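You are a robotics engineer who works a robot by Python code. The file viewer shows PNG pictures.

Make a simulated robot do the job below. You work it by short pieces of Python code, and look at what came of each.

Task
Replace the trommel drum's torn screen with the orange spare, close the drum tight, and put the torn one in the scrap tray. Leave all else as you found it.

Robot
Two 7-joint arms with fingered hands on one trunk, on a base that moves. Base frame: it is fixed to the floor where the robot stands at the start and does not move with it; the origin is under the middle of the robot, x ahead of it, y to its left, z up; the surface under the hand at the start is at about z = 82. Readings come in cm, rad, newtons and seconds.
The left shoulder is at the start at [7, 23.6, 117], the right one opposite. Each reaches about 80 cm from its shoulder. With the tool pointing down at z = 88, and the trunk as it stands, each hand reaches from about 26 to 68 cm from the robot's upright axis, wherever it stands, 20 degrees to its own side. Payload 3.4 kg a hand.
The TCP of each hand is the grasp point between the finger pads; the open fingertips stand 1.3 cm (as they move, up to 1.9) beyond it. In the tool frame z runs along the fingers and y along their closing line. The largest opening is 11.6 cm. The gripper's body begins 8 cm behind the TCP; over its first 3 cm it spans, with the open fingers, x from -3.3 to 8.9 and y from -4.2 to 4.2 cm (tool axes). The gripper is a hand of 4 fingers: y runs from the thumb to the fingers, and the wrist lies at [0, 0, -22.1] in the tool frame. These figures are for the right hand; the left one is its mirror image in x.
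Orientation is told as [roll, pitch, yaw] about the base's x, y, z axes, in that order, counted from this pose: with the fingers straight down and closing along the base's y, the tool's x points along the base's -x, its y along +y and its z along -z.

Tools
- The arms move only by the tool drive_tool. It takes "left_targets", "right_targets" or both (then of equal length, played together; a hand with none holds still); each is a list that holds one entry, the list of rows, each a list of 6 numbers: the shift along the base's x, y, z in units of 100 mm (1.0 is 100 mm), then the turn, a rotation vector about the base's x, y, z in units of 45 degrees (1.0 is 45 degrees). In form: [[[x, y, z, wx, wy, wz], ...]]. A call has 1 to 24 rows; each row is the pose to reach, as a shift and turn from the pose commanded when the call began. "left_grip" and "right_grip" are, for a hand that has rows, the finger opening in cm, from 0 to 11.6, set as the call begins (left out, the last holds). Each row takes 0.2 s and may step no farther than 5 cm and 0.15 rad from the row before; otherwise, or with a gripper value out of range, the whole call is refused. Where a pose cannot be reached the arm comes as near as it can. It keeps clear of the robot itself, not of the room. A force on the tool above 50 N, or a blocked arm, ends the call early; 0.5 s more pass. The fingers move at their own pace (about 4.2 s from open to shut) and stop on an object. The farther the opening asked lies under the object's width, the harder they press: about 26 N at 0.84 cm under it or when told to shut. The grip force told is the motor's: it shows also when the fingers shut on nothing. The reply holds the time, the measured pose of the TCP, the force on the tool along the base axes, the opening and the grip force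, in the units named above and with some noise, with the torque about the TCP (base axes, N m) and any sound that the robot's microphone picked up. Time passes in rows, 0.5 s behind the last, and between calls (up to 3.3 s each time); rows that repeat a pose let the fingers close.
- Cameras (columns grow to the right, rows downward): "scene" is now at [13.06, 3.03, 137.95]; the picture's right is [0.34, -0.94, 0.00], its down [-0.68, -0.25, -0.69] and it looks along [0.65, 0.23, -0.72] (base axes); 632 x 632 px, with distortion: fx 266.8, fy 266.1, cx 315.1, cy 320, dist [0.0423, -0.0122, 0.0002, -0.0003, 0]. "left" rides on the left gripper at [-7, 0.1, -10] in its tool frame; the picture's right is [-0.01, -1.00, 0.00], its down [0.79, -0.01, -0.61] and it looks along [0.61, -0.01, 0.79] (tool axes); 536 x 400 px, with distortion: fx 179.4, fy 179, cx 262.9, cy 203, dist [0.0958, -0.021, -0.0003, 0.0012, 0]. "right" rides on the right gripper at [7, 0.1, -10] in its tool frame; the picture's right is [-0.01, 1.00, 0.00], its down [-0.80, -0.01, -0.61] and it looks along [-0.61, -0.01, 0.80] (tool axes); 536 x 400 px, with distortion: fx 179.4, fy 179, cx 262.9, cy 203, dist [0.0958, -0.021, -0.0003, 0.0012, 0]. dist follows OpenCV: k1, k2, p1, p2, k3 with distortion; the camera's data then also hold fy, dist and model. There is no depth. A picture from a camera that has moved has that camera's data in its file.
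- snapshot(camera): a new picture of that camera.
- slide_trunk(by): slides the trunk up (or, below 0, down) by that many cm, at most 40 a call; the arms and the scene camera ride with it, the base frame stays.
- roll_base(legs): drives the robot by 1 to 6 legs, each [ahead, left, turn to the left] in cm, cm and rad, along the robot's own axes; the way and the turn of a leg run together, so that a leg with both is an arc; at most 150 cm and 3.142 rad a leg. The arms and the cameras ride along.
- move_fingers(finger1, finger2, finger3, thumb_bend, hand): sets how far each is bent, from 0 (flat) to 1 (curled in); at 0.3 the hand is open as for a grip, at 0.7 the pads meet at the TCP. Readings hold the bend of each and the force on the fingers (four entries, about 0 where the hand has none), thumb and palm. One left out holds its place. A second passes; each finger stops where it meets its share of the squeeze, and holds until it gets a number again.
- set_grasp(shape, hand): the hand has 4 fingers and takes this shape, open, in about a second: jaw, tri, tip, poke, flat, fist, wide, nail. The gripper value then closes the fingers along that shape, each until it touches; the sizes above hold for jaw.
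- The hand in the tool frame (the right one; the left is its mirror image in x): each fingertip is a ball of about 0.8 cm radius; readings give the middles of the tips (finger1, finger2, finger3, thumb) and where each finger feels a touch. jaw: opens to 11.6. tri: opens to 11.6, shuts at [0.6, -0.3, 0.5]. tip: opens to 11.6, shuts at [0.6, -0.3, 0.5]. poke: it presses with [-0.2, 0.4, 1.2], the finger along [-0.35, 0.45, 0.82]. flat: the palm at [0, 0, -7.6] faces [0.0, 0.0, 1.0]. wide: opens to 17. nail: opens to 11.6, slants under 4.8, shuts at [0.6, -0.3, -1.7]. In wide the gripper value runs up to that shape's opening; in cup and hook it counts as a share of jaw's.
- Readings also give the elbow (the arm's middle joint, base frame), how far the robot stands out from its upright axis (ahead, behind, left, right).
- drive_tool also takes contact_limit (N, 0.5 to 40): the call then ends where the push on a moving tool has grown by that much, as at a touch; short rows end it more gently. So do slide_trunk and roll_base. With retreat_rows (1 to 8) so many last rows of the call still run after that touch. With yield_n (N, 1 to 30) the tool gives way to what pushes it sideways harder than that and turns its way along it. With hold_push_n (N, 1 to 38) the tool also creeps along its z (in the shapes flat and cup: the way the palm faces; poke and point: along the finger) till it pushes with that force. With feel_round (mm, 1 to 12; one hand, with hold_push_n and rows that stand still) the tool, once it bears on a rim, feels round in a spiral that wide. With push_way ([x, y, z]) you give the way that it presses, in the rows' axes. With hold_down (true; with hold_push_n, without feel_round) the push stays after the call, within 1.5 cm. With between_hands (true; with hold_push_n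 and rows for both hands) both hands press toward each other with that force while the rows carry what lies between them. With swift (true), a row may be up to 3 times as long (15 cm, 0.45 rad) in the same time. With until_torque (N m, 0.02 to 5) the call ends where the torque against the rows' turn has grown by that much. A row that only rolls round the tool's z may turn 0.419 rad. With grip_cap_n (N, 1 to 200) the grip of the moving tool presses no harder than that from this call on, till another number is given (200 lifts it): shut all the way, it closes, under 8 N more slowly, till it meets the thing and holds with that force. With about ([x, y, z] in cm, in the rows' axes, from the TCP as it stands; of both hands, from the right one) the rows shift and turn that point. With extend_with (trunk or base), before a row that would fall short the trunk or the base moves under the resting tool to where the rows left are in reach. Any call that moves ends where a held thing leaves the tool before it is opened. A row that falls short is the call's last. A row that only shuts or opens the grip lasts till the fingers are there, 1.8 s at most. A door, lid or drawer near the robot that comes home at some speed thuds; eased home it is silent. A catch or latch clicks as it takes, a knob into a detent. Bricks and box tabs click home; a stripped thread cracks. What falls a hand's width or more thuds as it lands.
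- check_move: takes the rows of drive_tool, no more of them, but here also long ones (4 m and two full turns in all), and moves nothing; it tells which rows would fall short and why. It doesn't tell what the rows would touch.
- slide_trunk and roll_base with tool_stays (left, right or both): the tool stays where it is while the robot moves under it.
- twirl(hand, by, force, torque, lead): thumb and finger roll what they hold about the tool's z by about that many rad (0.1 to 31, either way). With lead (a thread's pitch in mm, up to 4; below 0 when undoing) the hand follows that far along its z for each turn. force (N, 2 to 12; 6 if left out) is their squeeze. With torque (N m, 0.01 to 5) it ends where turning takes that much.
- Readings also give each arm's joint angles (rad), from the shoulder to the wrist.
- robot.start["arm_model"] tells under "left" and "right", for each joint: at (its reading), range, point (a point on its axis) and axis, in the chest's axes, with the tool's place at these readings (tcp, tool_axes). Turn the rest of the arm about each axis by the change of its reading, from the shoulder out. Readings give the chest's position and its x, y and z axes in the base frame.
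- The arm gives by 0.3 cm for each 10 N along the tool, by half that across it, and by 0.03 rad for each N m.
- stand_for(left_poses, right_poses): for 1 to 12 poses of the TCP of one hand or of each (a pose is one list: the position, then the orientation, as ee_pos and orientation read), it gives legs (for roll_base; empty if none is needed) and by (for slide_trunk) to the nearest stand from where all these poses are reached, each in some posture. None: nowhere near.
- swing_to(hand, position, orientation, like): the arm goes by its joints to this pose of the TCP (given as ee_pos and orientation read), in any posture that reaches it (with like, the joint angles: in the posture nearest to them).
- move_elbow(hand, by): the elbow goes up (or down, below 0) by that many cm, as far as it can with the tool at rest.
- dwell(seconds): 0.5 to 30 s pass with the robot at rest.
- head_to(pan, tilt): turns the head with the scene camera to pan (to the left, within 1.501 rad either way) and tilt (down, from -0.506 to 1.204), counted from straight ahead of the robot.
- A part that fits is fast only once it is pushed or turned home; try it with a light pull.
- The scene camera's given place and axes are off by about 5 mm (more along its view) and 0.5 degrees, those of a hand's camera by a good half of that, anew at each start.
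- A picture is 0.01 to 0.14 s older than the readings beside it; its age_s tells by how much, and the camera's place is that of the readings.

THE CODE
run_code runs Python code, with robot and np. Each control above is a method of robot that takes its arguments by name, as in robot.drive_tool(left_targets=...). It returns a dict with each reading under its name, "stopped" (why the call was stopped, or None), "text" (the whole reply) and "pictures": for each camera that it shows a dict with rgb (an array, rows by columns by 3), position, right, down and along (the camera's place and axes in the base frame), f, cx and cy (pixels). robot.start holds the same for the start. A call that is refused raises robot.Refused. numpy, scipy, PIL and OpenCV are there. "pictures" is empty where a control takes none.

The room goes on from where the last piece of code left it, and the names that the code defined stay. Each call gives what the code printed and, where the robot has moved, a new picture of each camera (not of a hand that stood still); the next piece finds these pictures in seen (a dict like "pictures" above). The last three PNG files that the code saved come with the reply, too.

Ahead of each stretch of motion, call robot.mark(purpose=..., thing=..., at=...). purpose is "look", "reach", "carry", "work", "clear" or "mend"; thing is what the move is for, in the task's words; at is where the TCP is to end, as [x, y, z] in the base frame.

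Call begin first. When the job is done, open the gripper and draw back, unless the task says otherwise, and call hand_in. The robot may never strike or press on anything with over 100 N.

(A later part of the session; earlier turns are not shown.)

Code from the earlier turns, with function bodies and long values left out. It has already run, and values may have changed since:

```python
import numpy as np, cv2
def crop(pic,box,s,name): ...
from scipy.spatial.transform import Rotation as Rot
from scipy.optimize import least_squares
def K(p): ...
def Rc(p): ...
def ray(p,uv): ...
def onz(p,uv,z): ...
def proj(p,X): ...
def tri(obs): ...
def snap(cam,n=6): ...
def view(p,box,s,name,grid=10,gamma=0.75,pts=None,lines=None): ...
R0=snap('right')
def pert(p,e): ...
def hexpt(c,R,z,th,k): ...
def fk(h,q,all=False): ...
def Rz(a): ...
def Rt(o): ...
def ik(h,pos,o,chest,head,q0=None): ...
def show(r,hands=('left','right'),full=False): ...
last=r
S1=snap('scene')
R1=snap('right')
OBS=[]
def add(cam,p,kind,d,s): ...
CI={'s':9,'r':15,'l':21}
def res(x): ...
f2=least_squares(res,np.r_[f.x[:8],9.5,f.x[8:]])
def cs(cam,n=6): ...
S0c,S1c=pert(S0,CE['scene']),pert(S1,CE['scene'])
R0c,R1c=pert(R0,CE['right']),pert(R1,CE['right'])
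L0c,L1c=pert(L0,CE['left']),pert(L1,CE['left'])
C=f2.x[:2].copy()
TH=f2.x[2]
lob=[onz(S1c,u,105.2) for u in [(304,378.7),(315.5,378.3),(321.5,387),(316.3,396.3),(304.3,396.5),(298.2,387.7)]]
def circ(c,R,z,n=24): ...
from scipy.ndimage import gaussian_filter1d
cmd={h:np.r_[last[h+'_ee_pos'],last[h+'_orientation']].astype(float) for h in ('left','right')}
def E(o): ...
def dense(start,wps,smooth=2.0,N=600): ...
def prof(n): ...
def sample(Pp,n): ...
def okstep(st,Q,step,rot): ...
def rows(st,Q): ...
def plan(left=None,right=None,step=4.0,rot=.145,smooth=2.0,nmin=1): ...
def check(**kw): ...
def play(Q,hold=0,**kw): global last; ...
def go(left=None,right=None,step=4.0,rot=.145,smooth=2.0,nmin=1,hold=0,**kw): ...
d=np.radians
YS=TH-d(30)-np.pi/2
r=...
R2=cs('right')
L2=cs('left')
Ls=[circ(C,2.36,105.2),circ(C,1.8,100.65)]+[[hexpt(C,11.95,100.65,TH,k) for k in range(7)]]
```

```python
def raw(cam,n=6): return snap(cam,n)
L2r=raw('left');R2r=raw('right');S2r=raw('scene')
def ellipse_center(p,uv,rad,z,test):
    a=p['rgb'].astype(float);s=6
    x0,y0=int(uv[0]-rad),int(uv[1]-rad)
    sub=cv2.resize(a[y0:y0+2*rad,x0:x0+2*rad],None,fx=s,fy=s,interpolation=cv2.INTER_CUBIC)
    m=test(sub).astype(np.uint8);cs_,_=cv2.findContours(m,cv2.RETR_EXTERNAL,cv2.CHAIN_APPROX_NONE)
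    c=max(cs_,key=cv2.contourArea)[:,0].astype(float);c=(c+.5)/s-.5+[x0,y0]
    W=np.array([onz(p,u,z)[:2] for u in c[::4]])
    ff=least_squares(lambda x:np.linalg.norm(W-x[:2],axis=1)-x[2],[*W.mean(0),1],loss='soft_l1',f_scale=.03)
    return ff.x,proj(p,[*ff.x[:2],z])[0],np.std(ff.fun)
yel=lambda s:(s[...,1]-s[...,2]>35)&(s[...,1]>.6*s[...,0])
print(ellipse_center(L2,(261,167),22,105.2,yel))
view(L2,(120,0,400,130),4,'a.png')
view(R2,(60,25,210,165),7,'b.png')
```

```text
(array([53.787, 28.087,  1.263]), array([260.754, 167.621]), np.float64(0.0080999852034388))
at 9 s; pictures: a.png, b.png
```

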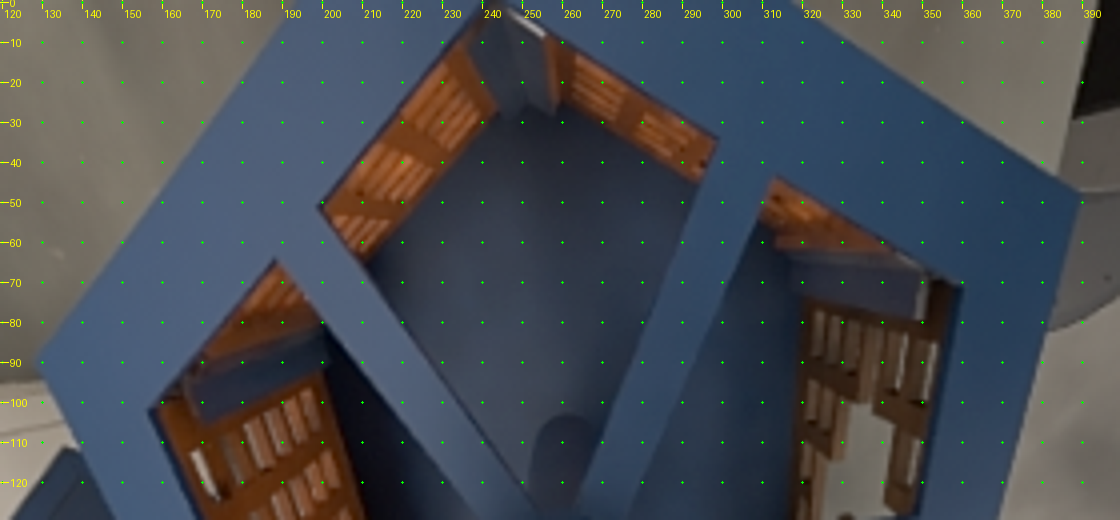

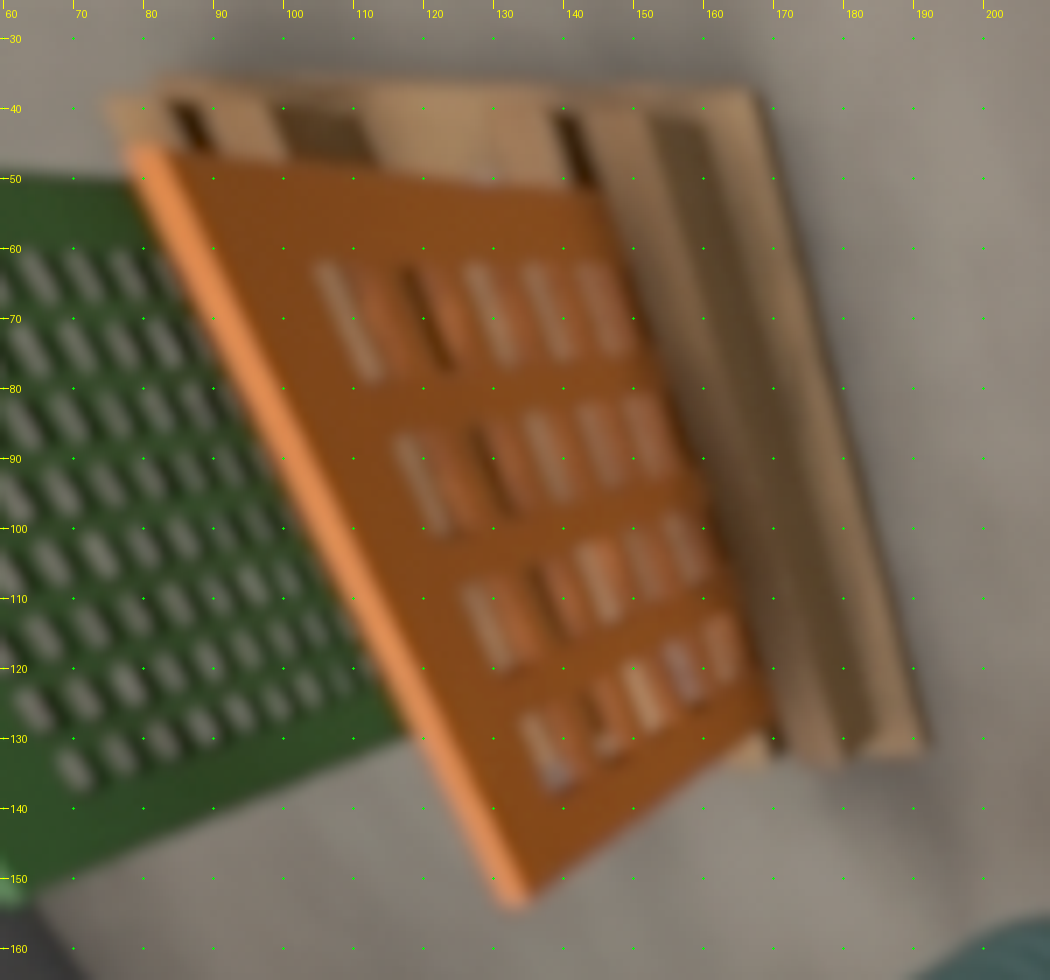

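```python
add('l',L2r,'knob',{0:(260.75,167.6)},.3)
add('l',L2r,'lid',{0:(389.3,49),2:(128,90.3),4:(270.5,229.3)},.6)
add('l',L2r,'lidin',{0:(360,71),2:(156.3,101.7),4:(270,217)},.6)
add('r',R2r,'knob',{0:(260,296.3)},.5)
add('r',R2r,'lid',{1:(258.3,223.7),0:(322,249.5)},.7)
add('r',R2r,'lidin',{1:(258.5,233.3),0:(310,253.5),2:(209,255),-1:(303.5,284),3:(218,285)},.7)
add('r',R2r,'base',{1:(259.3,174.5),0:(302.5,195.5),2:(217.5,196.5)},.8)
PT=[[('s',S1,(461.5,391)),('r',R0,(229.3,303.7)),('r',R2r,(80,45))],[('r',R1,(222.7,210)),('r',R0,(279.5,306)),('r',R2r,(133.3,154))]]
def bundle(x0):
    pics=[]
    for o in OBS:
        if not any(o[1] is p for p in pics): pics.append(o[1])
    idx=lambda p:[i for i,q in enumerate(pics) if q is p][0]
    cams={idx(o[1]):o[0] for o in OBS};n0=27+3*len(PT)
    def res(x):
        c=x[:2];th,Rb,zb,Rl,zl,zk,Ri=x[2:9];o=[]
        Qs=[pert(p,x[CI[cams[i]]:CI[cams[i]]+6]+x[n0+6*i:n0+6*i+6]) for i,p in enumerate(pics)]
        for cam,p,kind,k,u,s in OBS:
            R,z={'lid':(Rl,zl),'lidin':(Ri,zl),'base':(Rb,zb),'knob':(0,zk)}[kind]
            o+=list((proj(Qs[idx(p)],hexpt(c,R,z,th,k))[0]-u)/s)
        for j,L in enumerate(PT):
            for cam,p,u in L: o+=list((proj(Qs[idx(p)],x[27+3*j:30+3*j])[0]-u)/.7)
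        o+=list(x[9:15]/[.3,.3,.5,.006,.006,.006])+list(x[15:21]/[.17,.17,.3,.004,.004,.004])+list(x[21:27]/[.17,.17,.3,.004,.004,.004])
        o+=list(x[n0:]/np.tile([.06,.06,.06,.0012,.0012,.0012],len(pics)))
        return np.array(o)
    x0=np.r_[x0,np.zeros(n0+6*len(pics)-len(x0))]
    g=least_squares(res,x0,x_scale='jac');print(g.x[:9],np.degrees(g.x[2]),'\n',g.x[9:27].reshape(3,6),'\n',g.x[27:n0],'rms',np.std(g.fun),abs(g.fun).max());print(np.sqrt(np.diag(np.linalg.inv(g.jac.T@g.jac)))[:9]);return g
f3=bundle(np.r_[f2.x,64.6,-4.7,98.3,66.2,4.9,98.1])
# fingertips as seen by the hand cameras
for h,p,k in (('left',L2r,21),('right',R2r,15)):
    T=np.array(last[h+'_ee_pos'])+np.array(last[h+'_fingertips'])@Rt(last[h+'_orientation']).T
    q=pert(p,f3.x[k:k+6]);LL=[]
    for t in T:
        v=t-q['position'];v/=np.linalg.norm(v);a=np.cross(v,[0,0,1]);a/=np.linalg.norm(a);b=np.cross(v,a)
        LL.append([t+.8*(a*np.cos(s)+b*np.sin(s)) for s in np.linspace(0,6.283,20)])
    view(q,(180,140,350,240),6,h+'.png',lines=LL)
```

```text
[ 53.961  28.056   3.537  11.75   84.508  11.989 100.452 105.037   9.892] 202.68010698734372 
 [[ 0.027 -0.12   0.346  0.006 -0.003 -0.001]
 [-0.112 -0.005  0.219  0.002 -0.002  0.002]
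 [-0.048  0.144  0.096 -0.002 -0.001  0.003]] 
 [64.607 -4.962 98.176 66.164  4.672 97.929] rms 0.5363190302240232 1.8640042234828988
[0.056 0.057 0.002 0.051 0.199 0.035 0.167 0.166 0.031]
at 9 s; pictures: left.png, right.png
```

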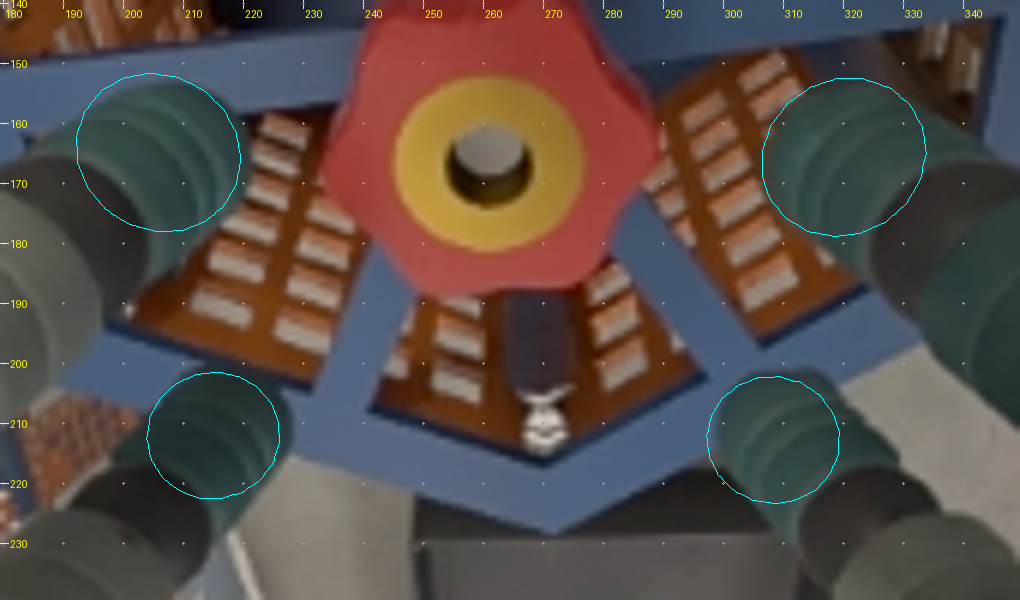

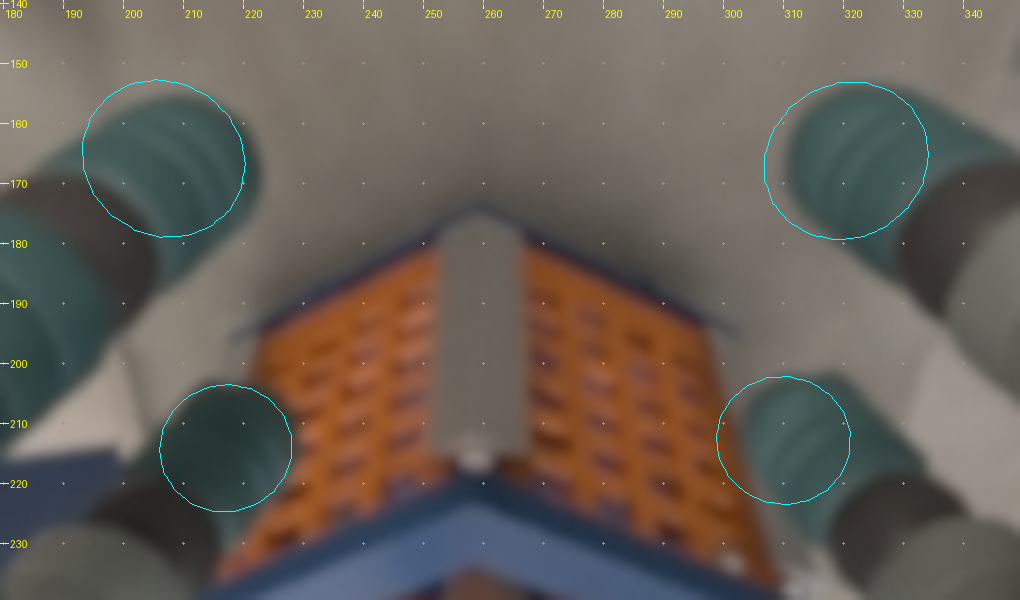

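```python
CE={'scene':f3.x[9:15],'right':f3.x[15:21],'left':f3.x[21:27]};C=f3.x[:2].copy();TH=f3.x[2];YS=TH-d(120)
def sync(h,w=.5): cmd[h][:3]+=w*(np.array(last[h+'_ee_pos'])-cmd[h][:3])
sync('left');sync('right')
r=go(left=[[53.93,28.09,104.75,0,0,d(-105)]],step=1.5,contact_limit=6);show(r,['left'])
if not r['stopped']:
    r=go(left=[cmd['left']],left_grip=0,grip_cap_n=20);show(r,['left'],True)
```

```text
t 11.5 stopped: None
left pos [54.03, 28.12, 104.86] ori [-0.001, 0.001, -1.828] F [-0.8, -0.9, -1.2] T [0.02, -0.02, 0.02] gap 5.36 grip 0.1 ff [0.0, 0.0, 0.0, 0.1, 0.0, 0.0]
   left joints allow a turn about the tool's z of : [0.873, -4.887]
t 14.1 stopped: None
left pos [53.97, 27.99, 104.68] ori [-0.001, 0.001, -1.828] F [1.7, -0.4, -0.4] T [0.0, -0.01, 0.04] gap 2.31 grip 19.9 ff [19.5, 17.3, 17.9, 0.0, 15.5, 0.0]
   q [-1.028, 2.56, 0.789, 2.086, -1.356, 0.974, -2.011] elbow [46.4, 52.42, 143.83] tips [[-1.91, 1.87, 0.37], [1.9, 1.77, 0.45], [1.93, -1.91, 0.36], [-1.96, -1.67, 0.33]]
   left_mean force : [0.39, -0.09, 0.09]
   left_touch : [[-1.62, 1.52, 0.36], [1.56, 1.45, 0.38], [1.62, -1.53, 0.34], [-1.57, -1.27, 0.3]]
   right_mean force : [-0.03, 0.12, -0.08]
   left joints allow a turn about the tool's z of : [0.873, -4.887]
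at 14 s; pictures: scene, left
```

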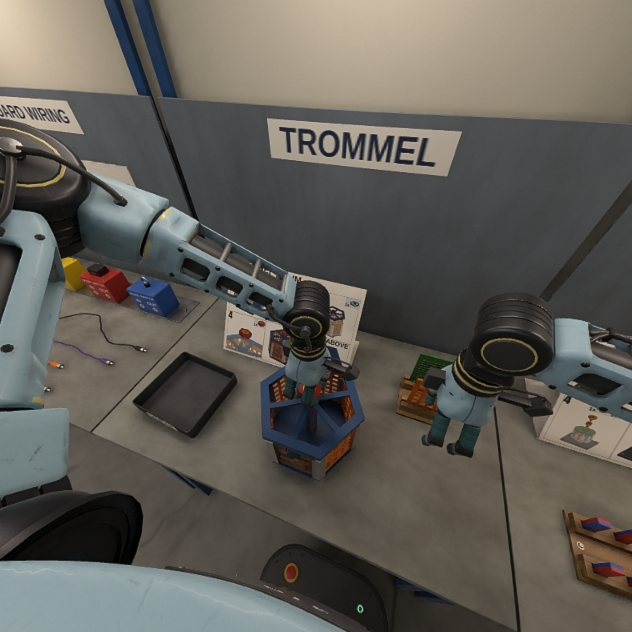

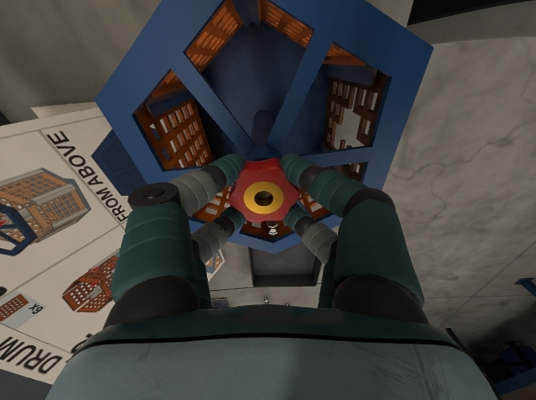

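```python
KP=cmd['left'][:3].copy();L3=cs('left');R3=cs('right')
robot.mark(purpose='work',thing='drum knob',at=list(KP))
r=go(left=[[*KP,0,0,d(-80)]],rot=.1,until_torque=1.5);show(r,['left'],True)
L4=cs('left');R4=cs('right')
Ls=[[hexpt(C,11.99,100.45,TH,k) for k in range(7)]]
view(L3,(200,140,330,260),6,'a.png');view(L4,(200,140,330,260),6,'b.png')
view(R4,(170,170,360,340),5,'c.png',lines=Ls)
```

```text
t 15.6 stopped: None
left pos [53.97, 27.98, 104.69] ori [-0.004, 0.002, -1.398] F [2.5, -1.6, 0.0] T [-0.02, -0.03, -0.06] gap 2.31 grip 20.2 ff [19.7, 17.0, 17.8, 0.0, 15.7, 0.0]
   q [-1.023, 2.564, 0.785, 2.086, -1.351, 0.972, -1.585] elbow [46.18, 52.44, 143.76] tips [[-1.91, 1.87, 0.37], [1.9, 1.77, 0.45], [1.93, -1.91, 0.36], [-1.96, -1.67, 0.33]]
   left_touch : [[-1.69, 1.44, 0.44], [1.58, 1.42, 0.44], [1.67, -1.53, 0.38], [-1.6, -1.29, 0.31]]
   left joints allow a turn about the tool's z of : [1.396, -4.538]
at 16 s; pictures: scene, left, a.png, b.png, c.png
```

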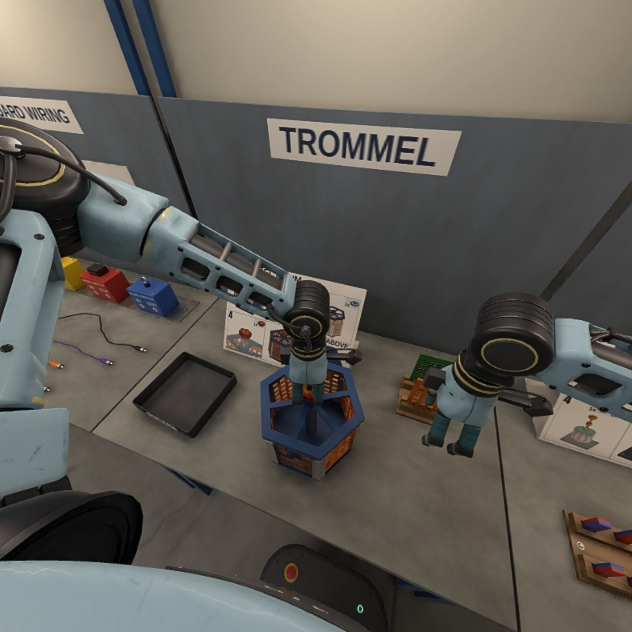

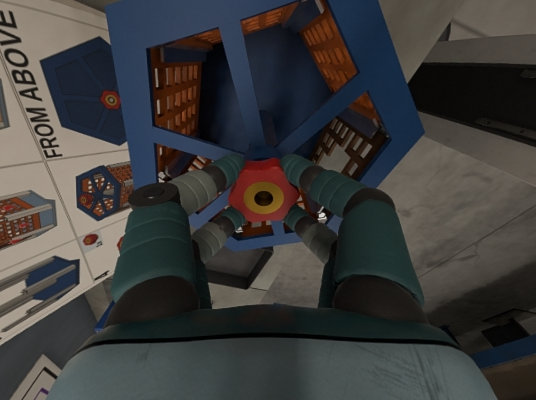

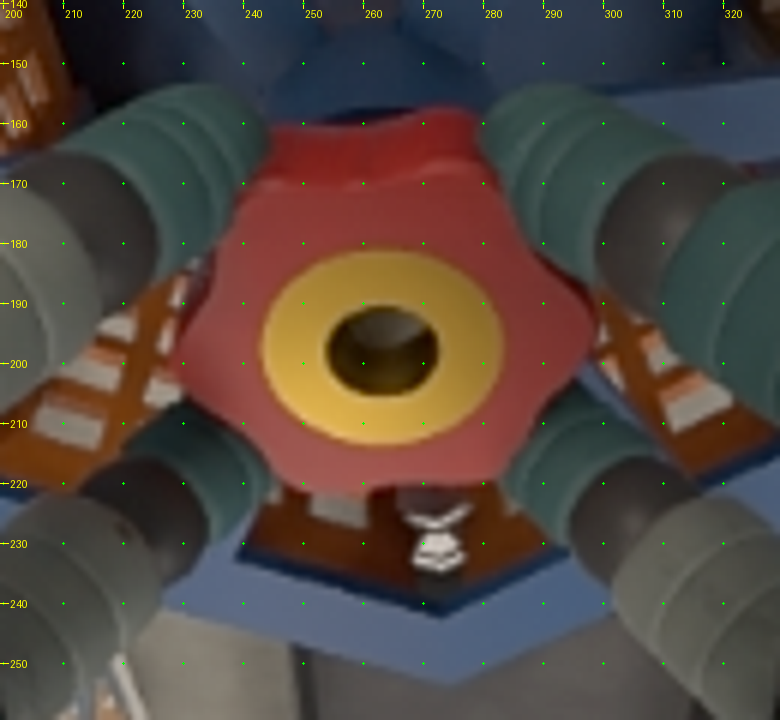

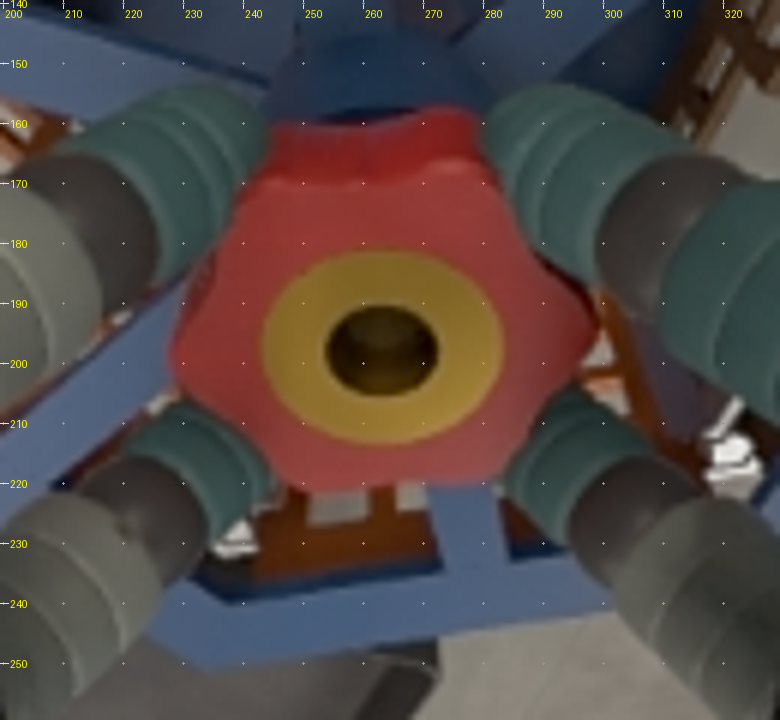

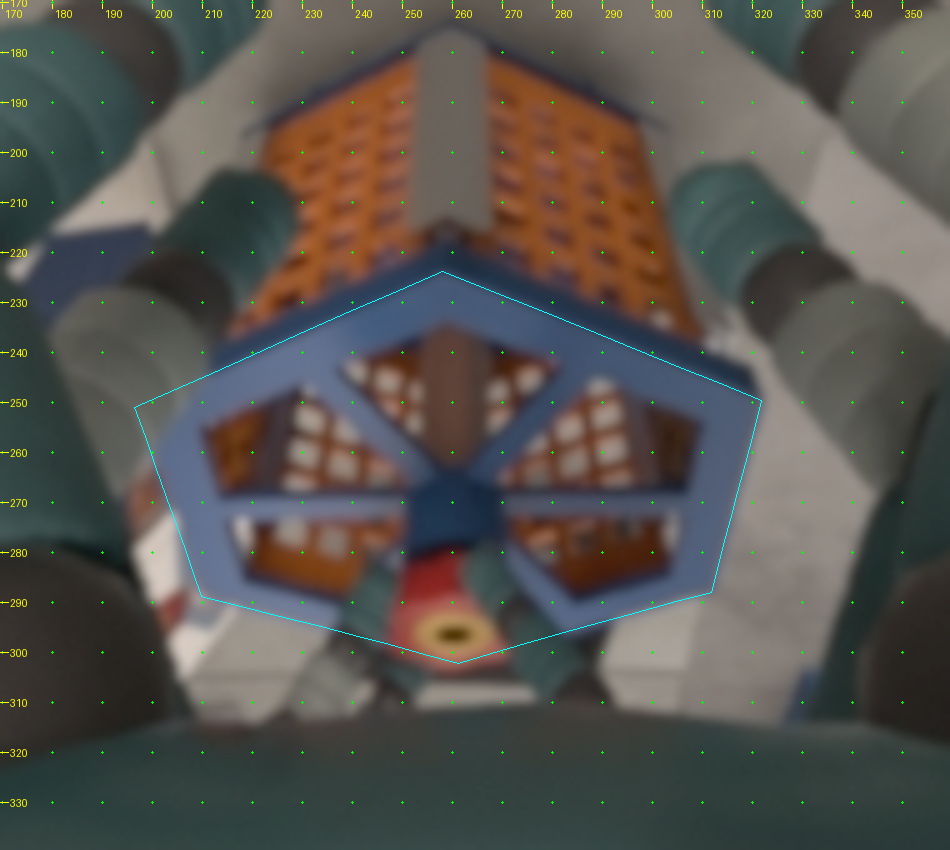

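```python
r=go(left=[[*KP,0,0,d(178)]],rot=.36,hold=2);show(r,['left'],True)
L5=cs('left');R5=cs('right')
view(L5,(200,140,330,260),6,'b.png')
view(R5,(220,250,300,320),10,'c.png')
```

```text
t 19.1 stopped: None
left pos [54.02, 27.97, 104.85] ori [-0.005, 0.002, 3.107] F [4.3, 0.1, 2.4] T [0.03, -0.04, -0.03] gap 2.28 grip 19.7 ff [19.7, 18.2, 21.0, 0.1, 16.6, 0.0]
   q [-1.018, 2.566, 0.78, 2.089, -1.353, 0.969, 2.925] elbow [46.25, 52.38, 143.78] tips [[-1.91, 1.87, 0.37], [1.9, 1.77, 0.45], [1.93, -1.91, 0.36], [-1.89, -1.74, 0.39]]
   left_mean force : [3.07, -0.55, 1.81]
   left_touch : [[-1.69, 1.47, 0.44], [1.61, 1.41, 0.41], [1.66, -1.53, 0.41], [-1.67, -1.27, 0.38]]
   right_mean force : [-0.02, -0.13, 0.27]
   left joints allow a turn about the tool's z of : [5.934, 0.0]
at 19 s; pictures: scene, left, b.png, c.png
```

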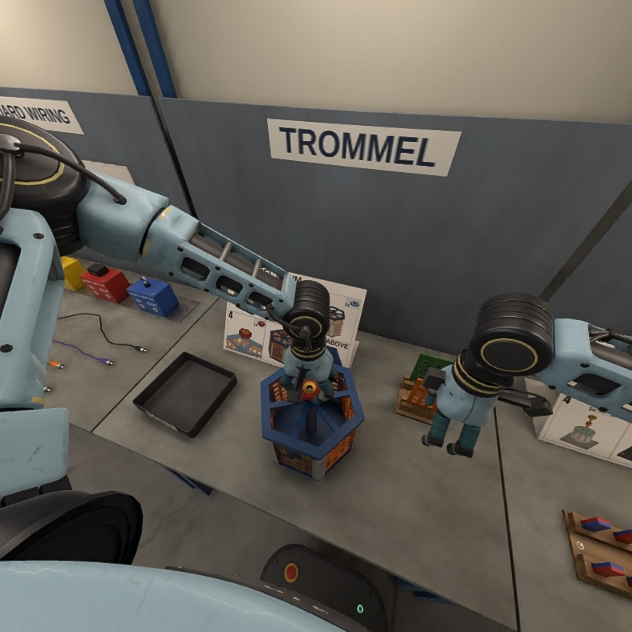

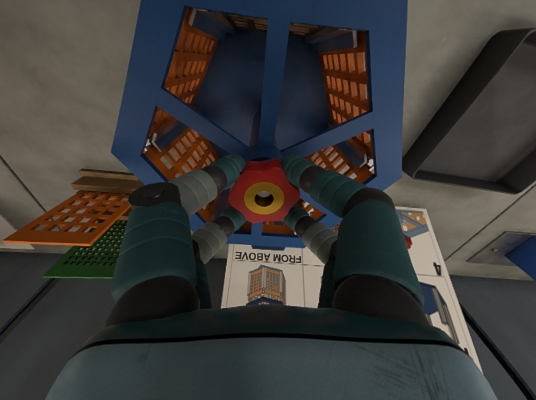

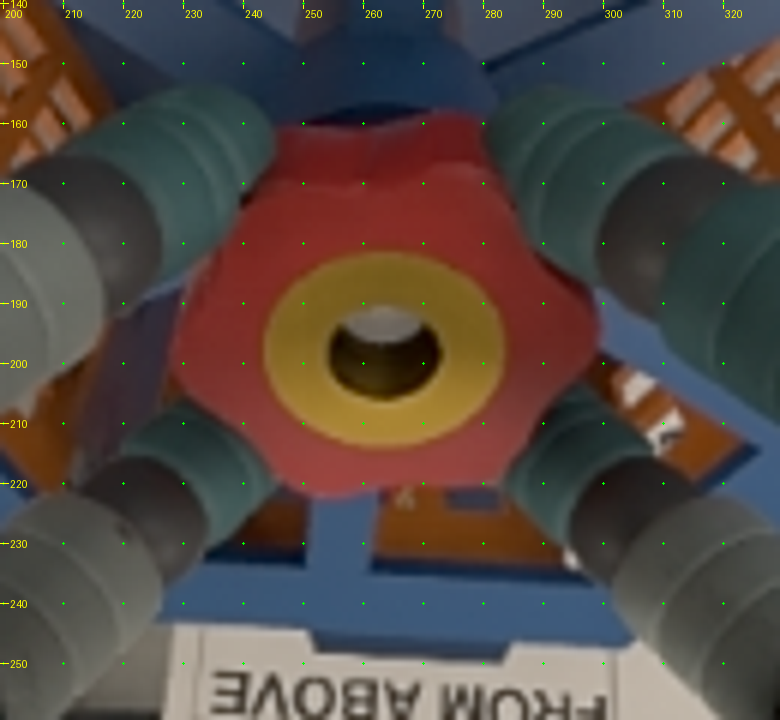

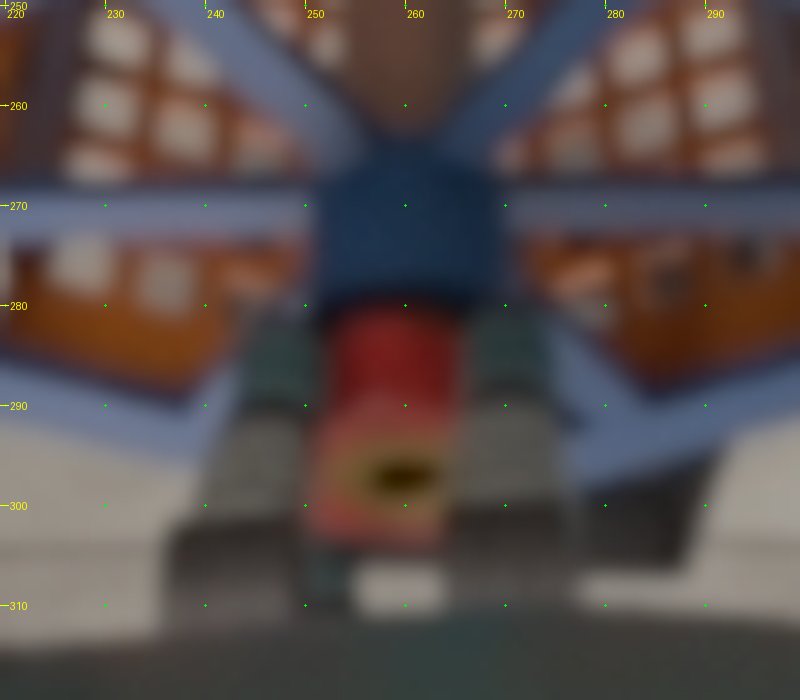

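```python
KP=np.array([53.97,28.08,104.87]);turned=283
def stroke_off(pitch=.15,extra=.12):
    global turned
    go(left=[cmd['left']],left_grip=5.0)
    r=go(left=[[*cmd['left'][:3],0,0,d(-122)]],rot=.41)
    if r['stopped']: show(r,['left']);return r
    r=go(left=[[*KP,0,0,d(-122)]],left_grip=0,grip_cap_n=20,hold=5)
    print('gripped',r['left_finger_gap'],r['left_grasp_force'],r['left_mean force'],r['left_ee_pos'])
    if r['left_grasp_force']<15: return r
    KP[2]+=pitch*300/360
    try: r=go(left=[[KP[0],KP[1],KP[2]+extra,0,0,d(178)]],rot=.39,hold=2)
    except robot.Refused as e:
        print(e)
        Q=plan(left=[[*cmd['left'][:3],0,0,d(178)]],rot=.39);Q['left']=np.vstack([Q['left'],[KP[0],KP[1],KP[2]+extra,0,0,d(178)]]);r=play(Q,hold=3)
    turned+=300
    print(turned,r['stopped'],r['left_ee_pos'],r.get('left_mean force'),r['left_torque'],r['left_finger_gap'],[k for k in r if 'sound' in k or 'hear' in k])
    return r
r=stroke_off()
L6=cs('left');R6=cs('right')
view(L6,(200,140,330,260),6,'b.png')
view(R6,(220,250,300,320),10,'c.png')
```

```text
gripped 2.13 13.9 [-0.58, 0.07, -0.07] [53.95, 28.11, 104.89]
at 26 s; pictures: scene, left, b.png, c.png
```

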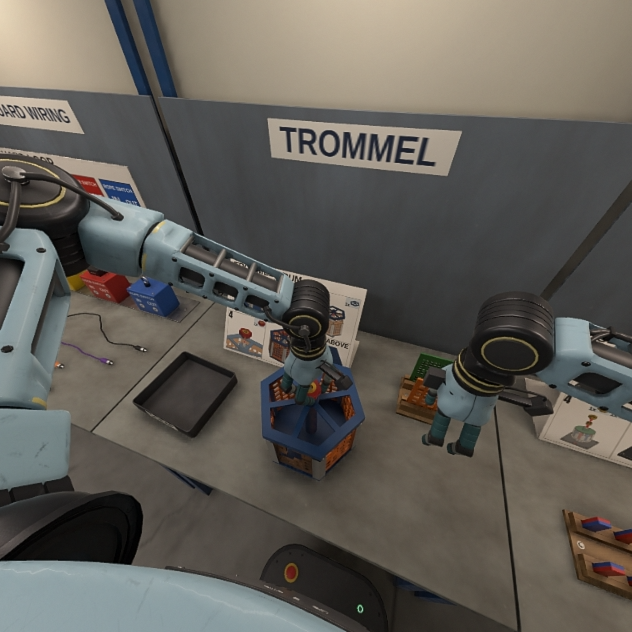

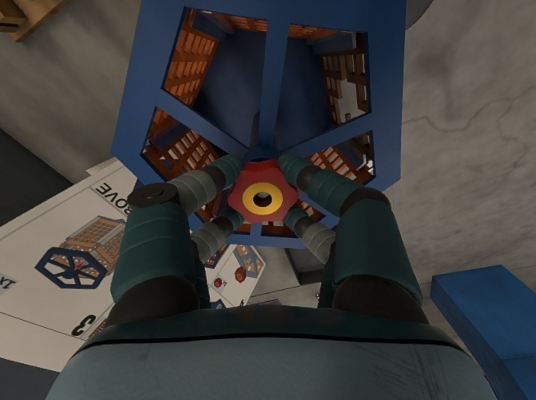

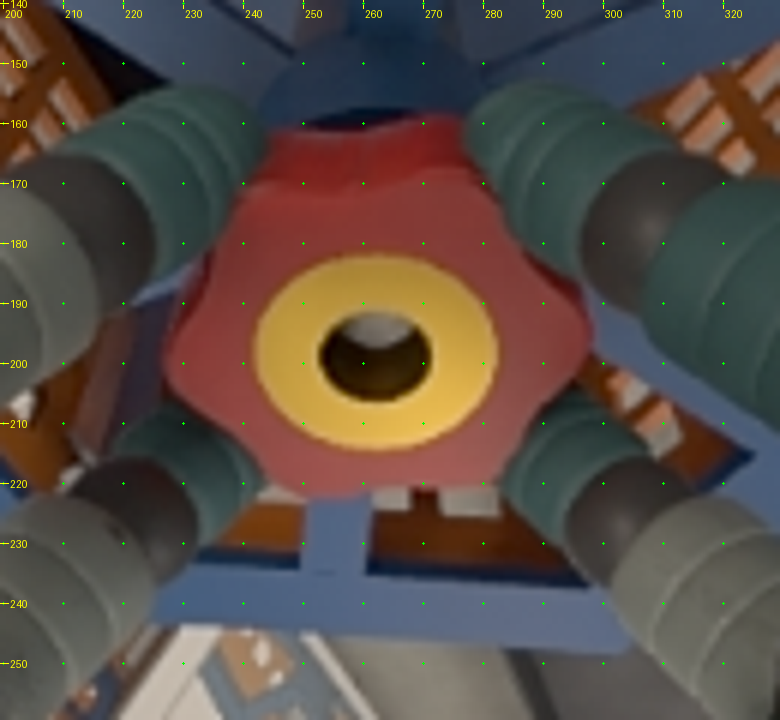

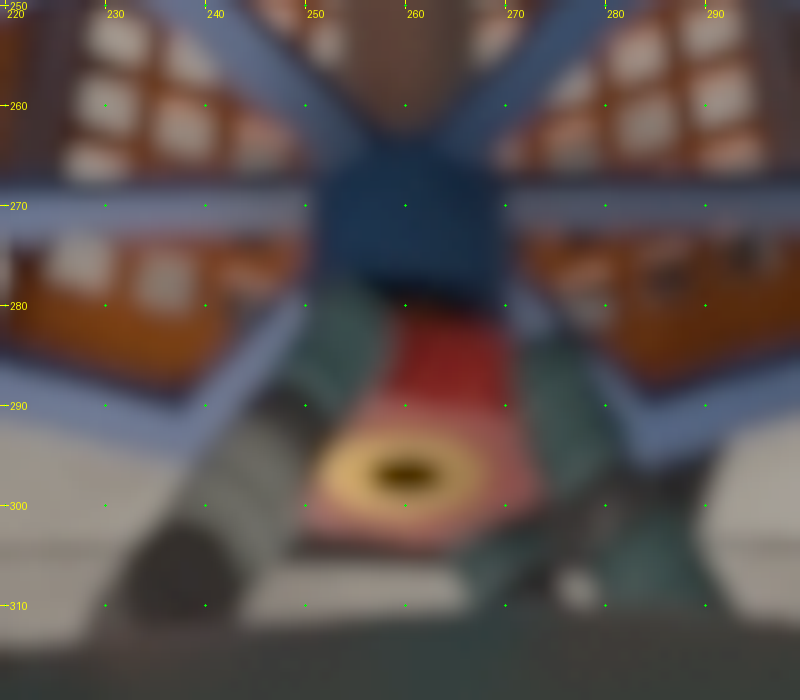

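```python
def turn_off(pitch=.15,extra=.12):
    global turned
    KP[2]+=pitch*300/360
    try: r=go(left=[[KP[0],KP[1],KP[2]+extra,0,0,d(178)]],rot=.39,hold=2)
    except robot.Refused as e:
        Q=plan(left=[[*cmd['left'][:3],0,0,d(171)]],rot=.39);Q['left']=np.vstack([Q['left'],[KP[0],KP[1],KP[2]+extra,0,0,d(178)]]);r=play(Q,hold=3);print('(lift in last row)')
    turned+=300
    print(turned,r['stopped'],r['left_ee_pos'],r.get('left_mean force'),r['left_torque'],r['left_finger_gap'],{k:r[k] for k in r if k not in robot.start and 'joints' not in k and 'mean' not in k and 'touch' not in k})
    return r
def regrip(yaw):
    go(left=[cmd['left']],left_grip=5.0)
    r=go(left=[[*cmd['left'][:3],0,0,d(yaw)]],rot=.41)
    assert not r['stopped'],r['text']
    r=go(left=[[*KP,0,0,d(yaw)]],left_grip=0,grip_cap_n=20,hold=5)
    print('gripped',r['left_finger_gap'],r['left_grasp_force'],r['left_mean force'],r['left_ee_pos'])
    assert r['left_grasp_force']>5 and 1.7<r['left_finger_gap']<2.9
r=turn_off()
L6=cs('left');R6=cs('right')
view(L6,(200,140,330,260),6,'b.png')
view(R6,(220,250,300,320),10,'c.png')
```

```text
583 None [54.04, 28.02, 104.97] [0.7, 0.23, -2.92] [-0.03, 0.0, -0.05] 2.04 {}
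at 29 s; pictures: scene, left, b.png, c.png
```

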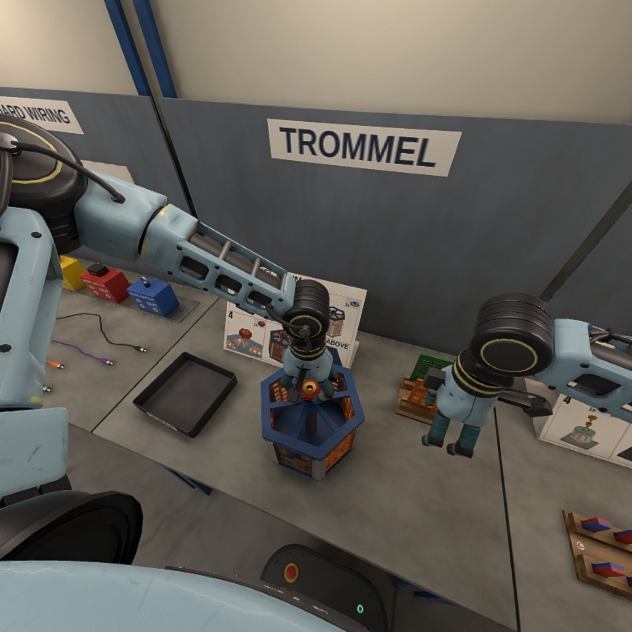

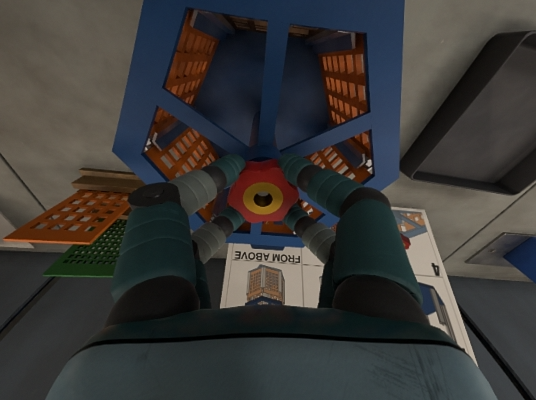

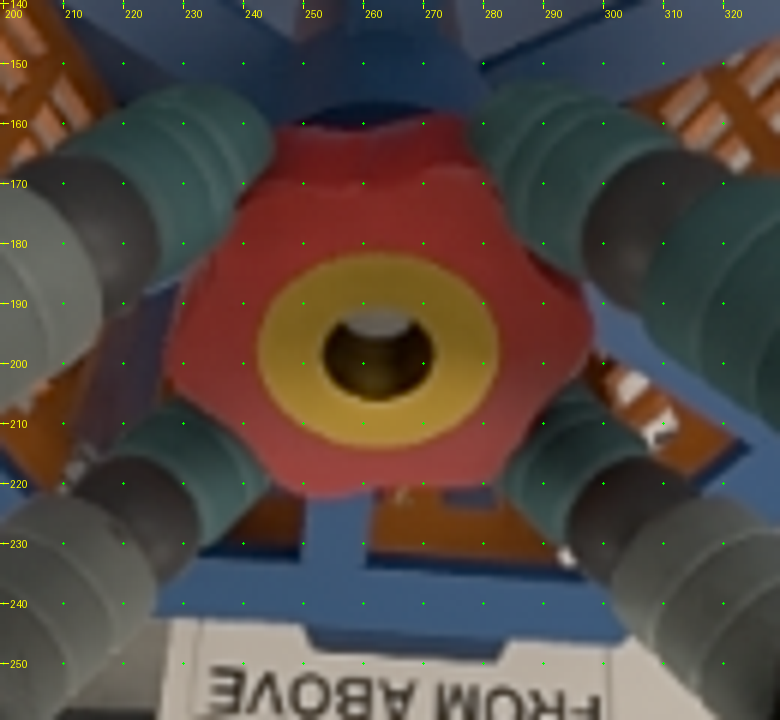

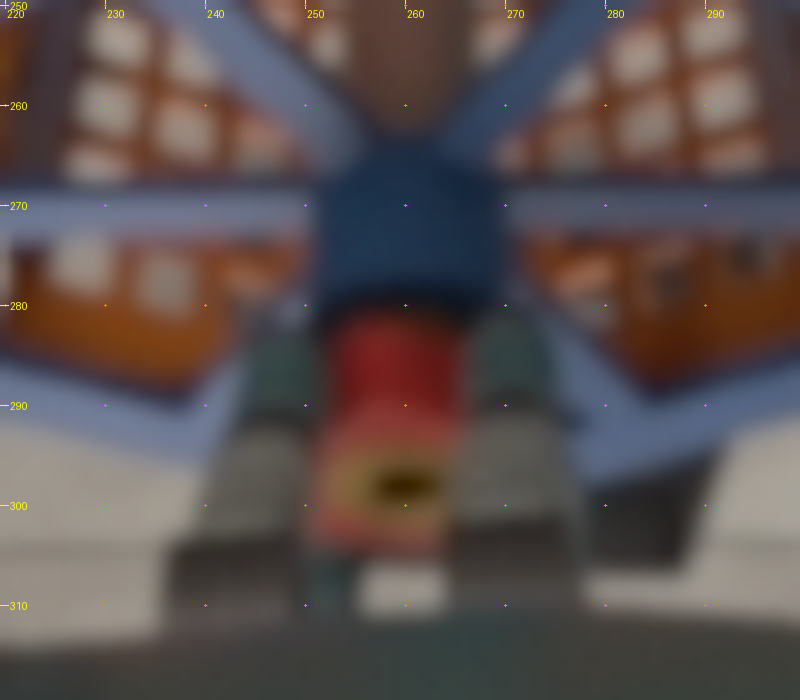

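```python
for i in range(4):
    regrip(-122);r=turn_off(pitch=.16,extra=.17)
    if r['stopped'] or r['left_mean force'][2]>-1.5: break
print(KP)
L6=cs('left');R6=cs('right')
view(L6,(200,140,330,260),6,'b.png')
view(R6,(220,250,300,320),10,'c.png')
```

```text
gripped 2.31 20.1 [0.03, -0.18, -0.08] [53.9, 28.0, 105.01]
883 None [54.0, 28.08, 105.2] [2.08, 0.55, -2.64] [-0.01, -0.03, -0.05] 2.31 {}
gripped 2.23 14.9 [0.25, -0.37, 0.45] [54.04, 28.04, 105.23]
1183 None [53.95, 28.01, 105.33] [1.23, 0.84, -3.39] [0.02, -0.08, -0.02] 2.22 {}
gripped 2.37 20.1 [-0.11, -0.14, 0.04] [53.97, 28.08, 105.26]
1483 None [54.05, 27.98, 105.62] [-0.02, 0.61, -0.77] [0.06, -0.01, 0.03] 2.31 {}
[ 53.97   28.08  105.395]
at 61 s; pictures: scene, left, b.png, c.png
```

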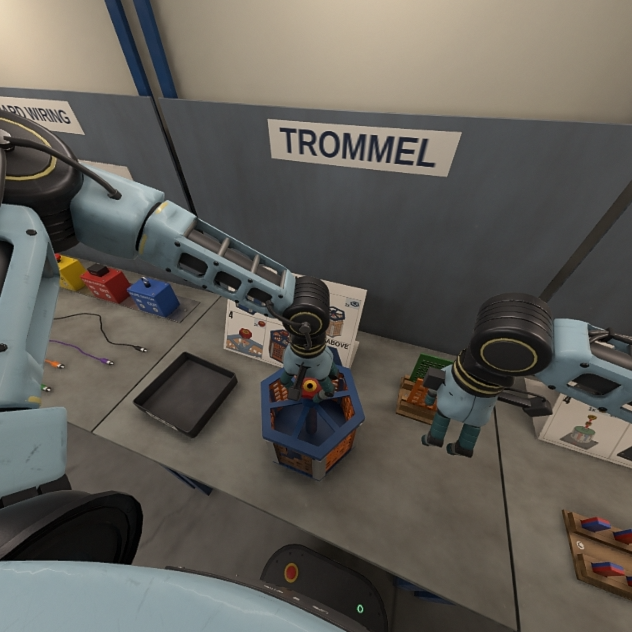

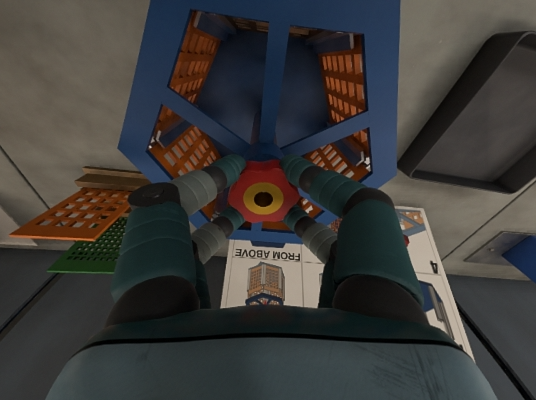

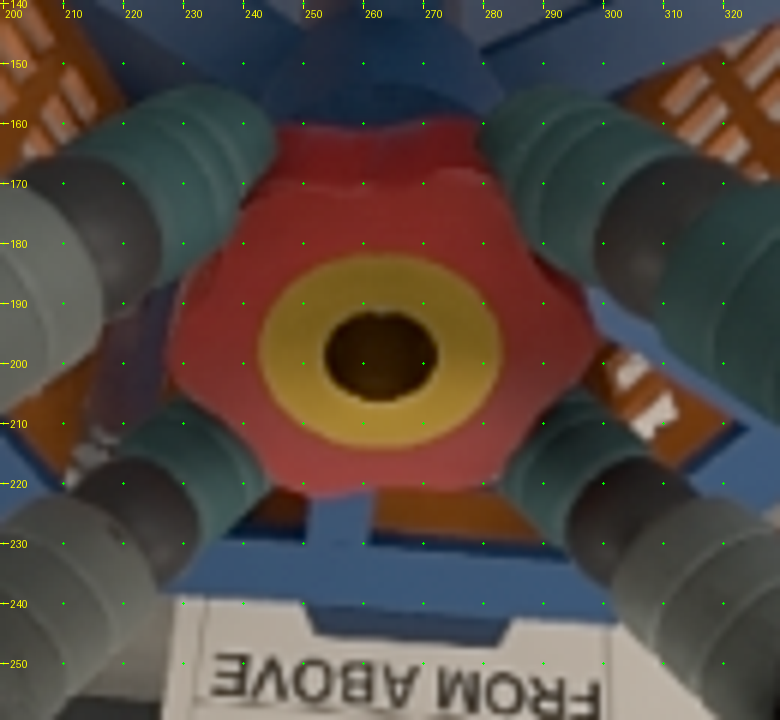

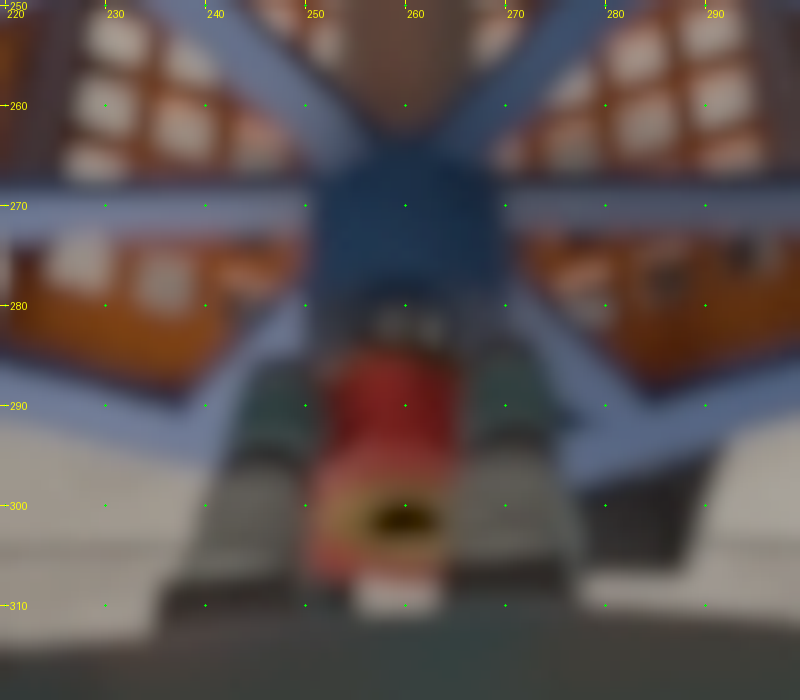

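```python
KB=np.array([44.0,46.5])
robot.mark(purpose='carry',thing='drum knob',at=[*KB,83.5])
r=go(left=[[KP[0],KP[1],107.8,0,0,d(178)]],step=1.0,contact_limit=6);show(r,['left'])
check(left=[[KP[0]-1,KP[1]+3,109,0,0,d(178)],[*KB,106,0,0,d(172)],[*KB,85.2,0,0,d(172)]],right=[[50.5,8,110.5,0,0,YS],[C[0],C[1]-2,110,0,0,YS],[*C,106.5,0,0,YS]])
R7=cs('right');view(R7,(220,250,300,320),10,'c.png',lines=[circ(C,1.8,103.0),circ(C,.5,104.2)])
```

```text
t 62.6 stopped: None
left pos [53.91, 27.9, 107.83] ori [0.0, 0.002, 3.108] F [0.4, 0.4, 0.4] T [-0.01, 0.03, 0.01] gap 2.31 grip 19.9 ff [18.9, 18.2, 19.5, 0.0, 17.7, 0.0]
   left_touch : [[-1.54, 1.31, 0.41], [1.59, 1.43, 0.37], [1.63, -1.39, 0.29], [-1.64, -1.33, 0.42]]
   left joints allow a turn about the tool's z of : [5.934, 0.0]
13 rows: left hand would fall short: row 6, 7 (row 6: joint 4 at its end (1 is at the shoulder); short by 2.8 cm and 0.017 rad; another posture of the arm reaches the last pose; with extend_with the robot looks for a place from which the rows are in reach)
left fingertips at the last pose, as now bent (base frame): [[41.8, 44.8, 84.8], [45.6, 44.3, 84.8], [46.1, 48.0, 84.8], [42.3, 48.4, 84.8]]
right fingertips at the last pose, as now bent (base frame): [[50.2, 26.5, 106.0], [50.7, 30.3, 106.0], [57.7, 29.4, 106.0], [57.2, 25.7, 106.0]]
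at 63 s; pictures: scene, left, c.png
```

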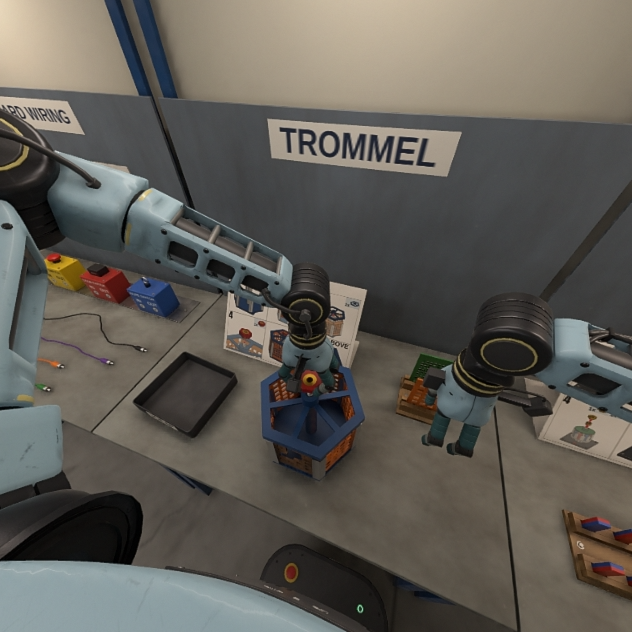

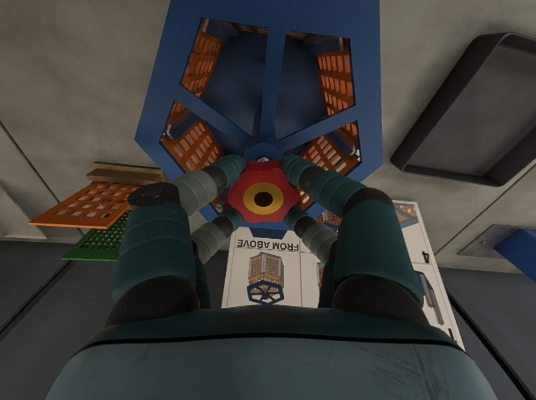

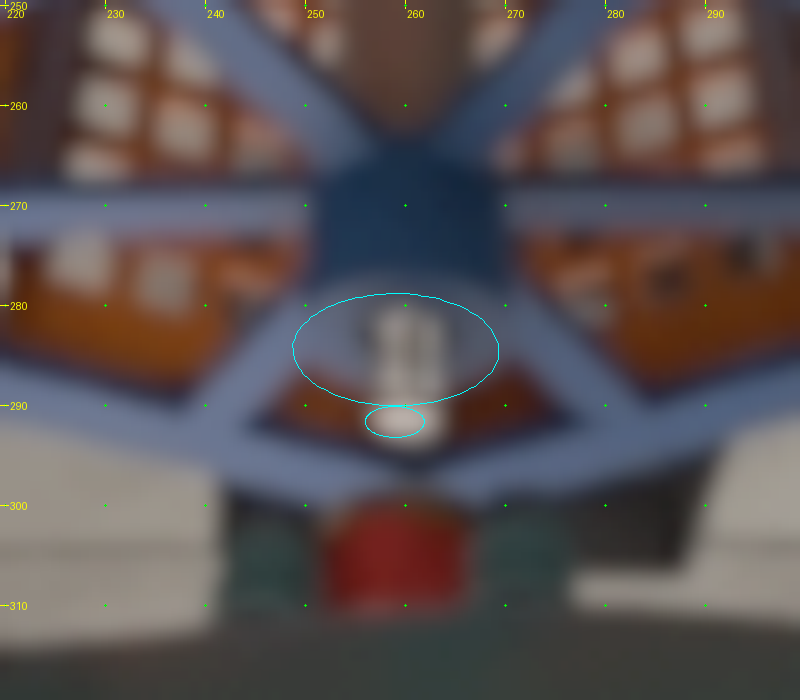

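```python
KB=np.array([45.5,47.0])
kw=dict(left=[[53,36,109,0,0,d(176)],[50.5,47.5,105,0,0,d(172)],[*KB,91,0,0,d(172)],[*KB,85.0,0,0,d(172)]],right=[[50.5,8,110.5,0,0,YS],[C[0]-.3,C[1]-3,110,0,0,YS],[*C,107,0,0,YS]])
Q=plan(**kw)
print(np.linalg.norm(Q['left'][:,:2]-Q['right'][:,:2],axis=1))
t=robot.check_move(**{h+'_targets':[rows(cmd[h],q)] for h,q in Q.items()})['text'];print(t)
if 'every row' in t:
    r=play(Q);show(r)
    if not r['stopped']:
        r=go(left=[[*KB,82.6,0,0,d(172)]],step=.25,contact_limit=3);show(r,full=True)
```

```text
[24.27  25.697 27.051 28.337 29.592 29.602 27.671 25.592 23.797 22.244
 21.24  20.748]
left hand would fall short: row 11, 12 (row 11: joint 1, 7 at its end (1 is at the shoulder); short by 1.6 cm and 0.0 rad; another posture of the arm reaches the last pose; with extend_with the robot looks for a place from which the rows are in reach)
left fingertips at the last pose, as now bent (base frame): [[43.3, 45.3, 84.6], [47.1, 44.8, 84.6], [47.6, 48.5, 84.6], [43.8, 48.9, 84.6]]
right fingertips at the last pose, as now bent (base frame): [[50.2, 26.5, 106.5], [50.7, 30.3, 106.5], [57.7, 29.4, 106.5], [57.2, 25.7, 106.5]]
at 63 s; pictures: scene
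```

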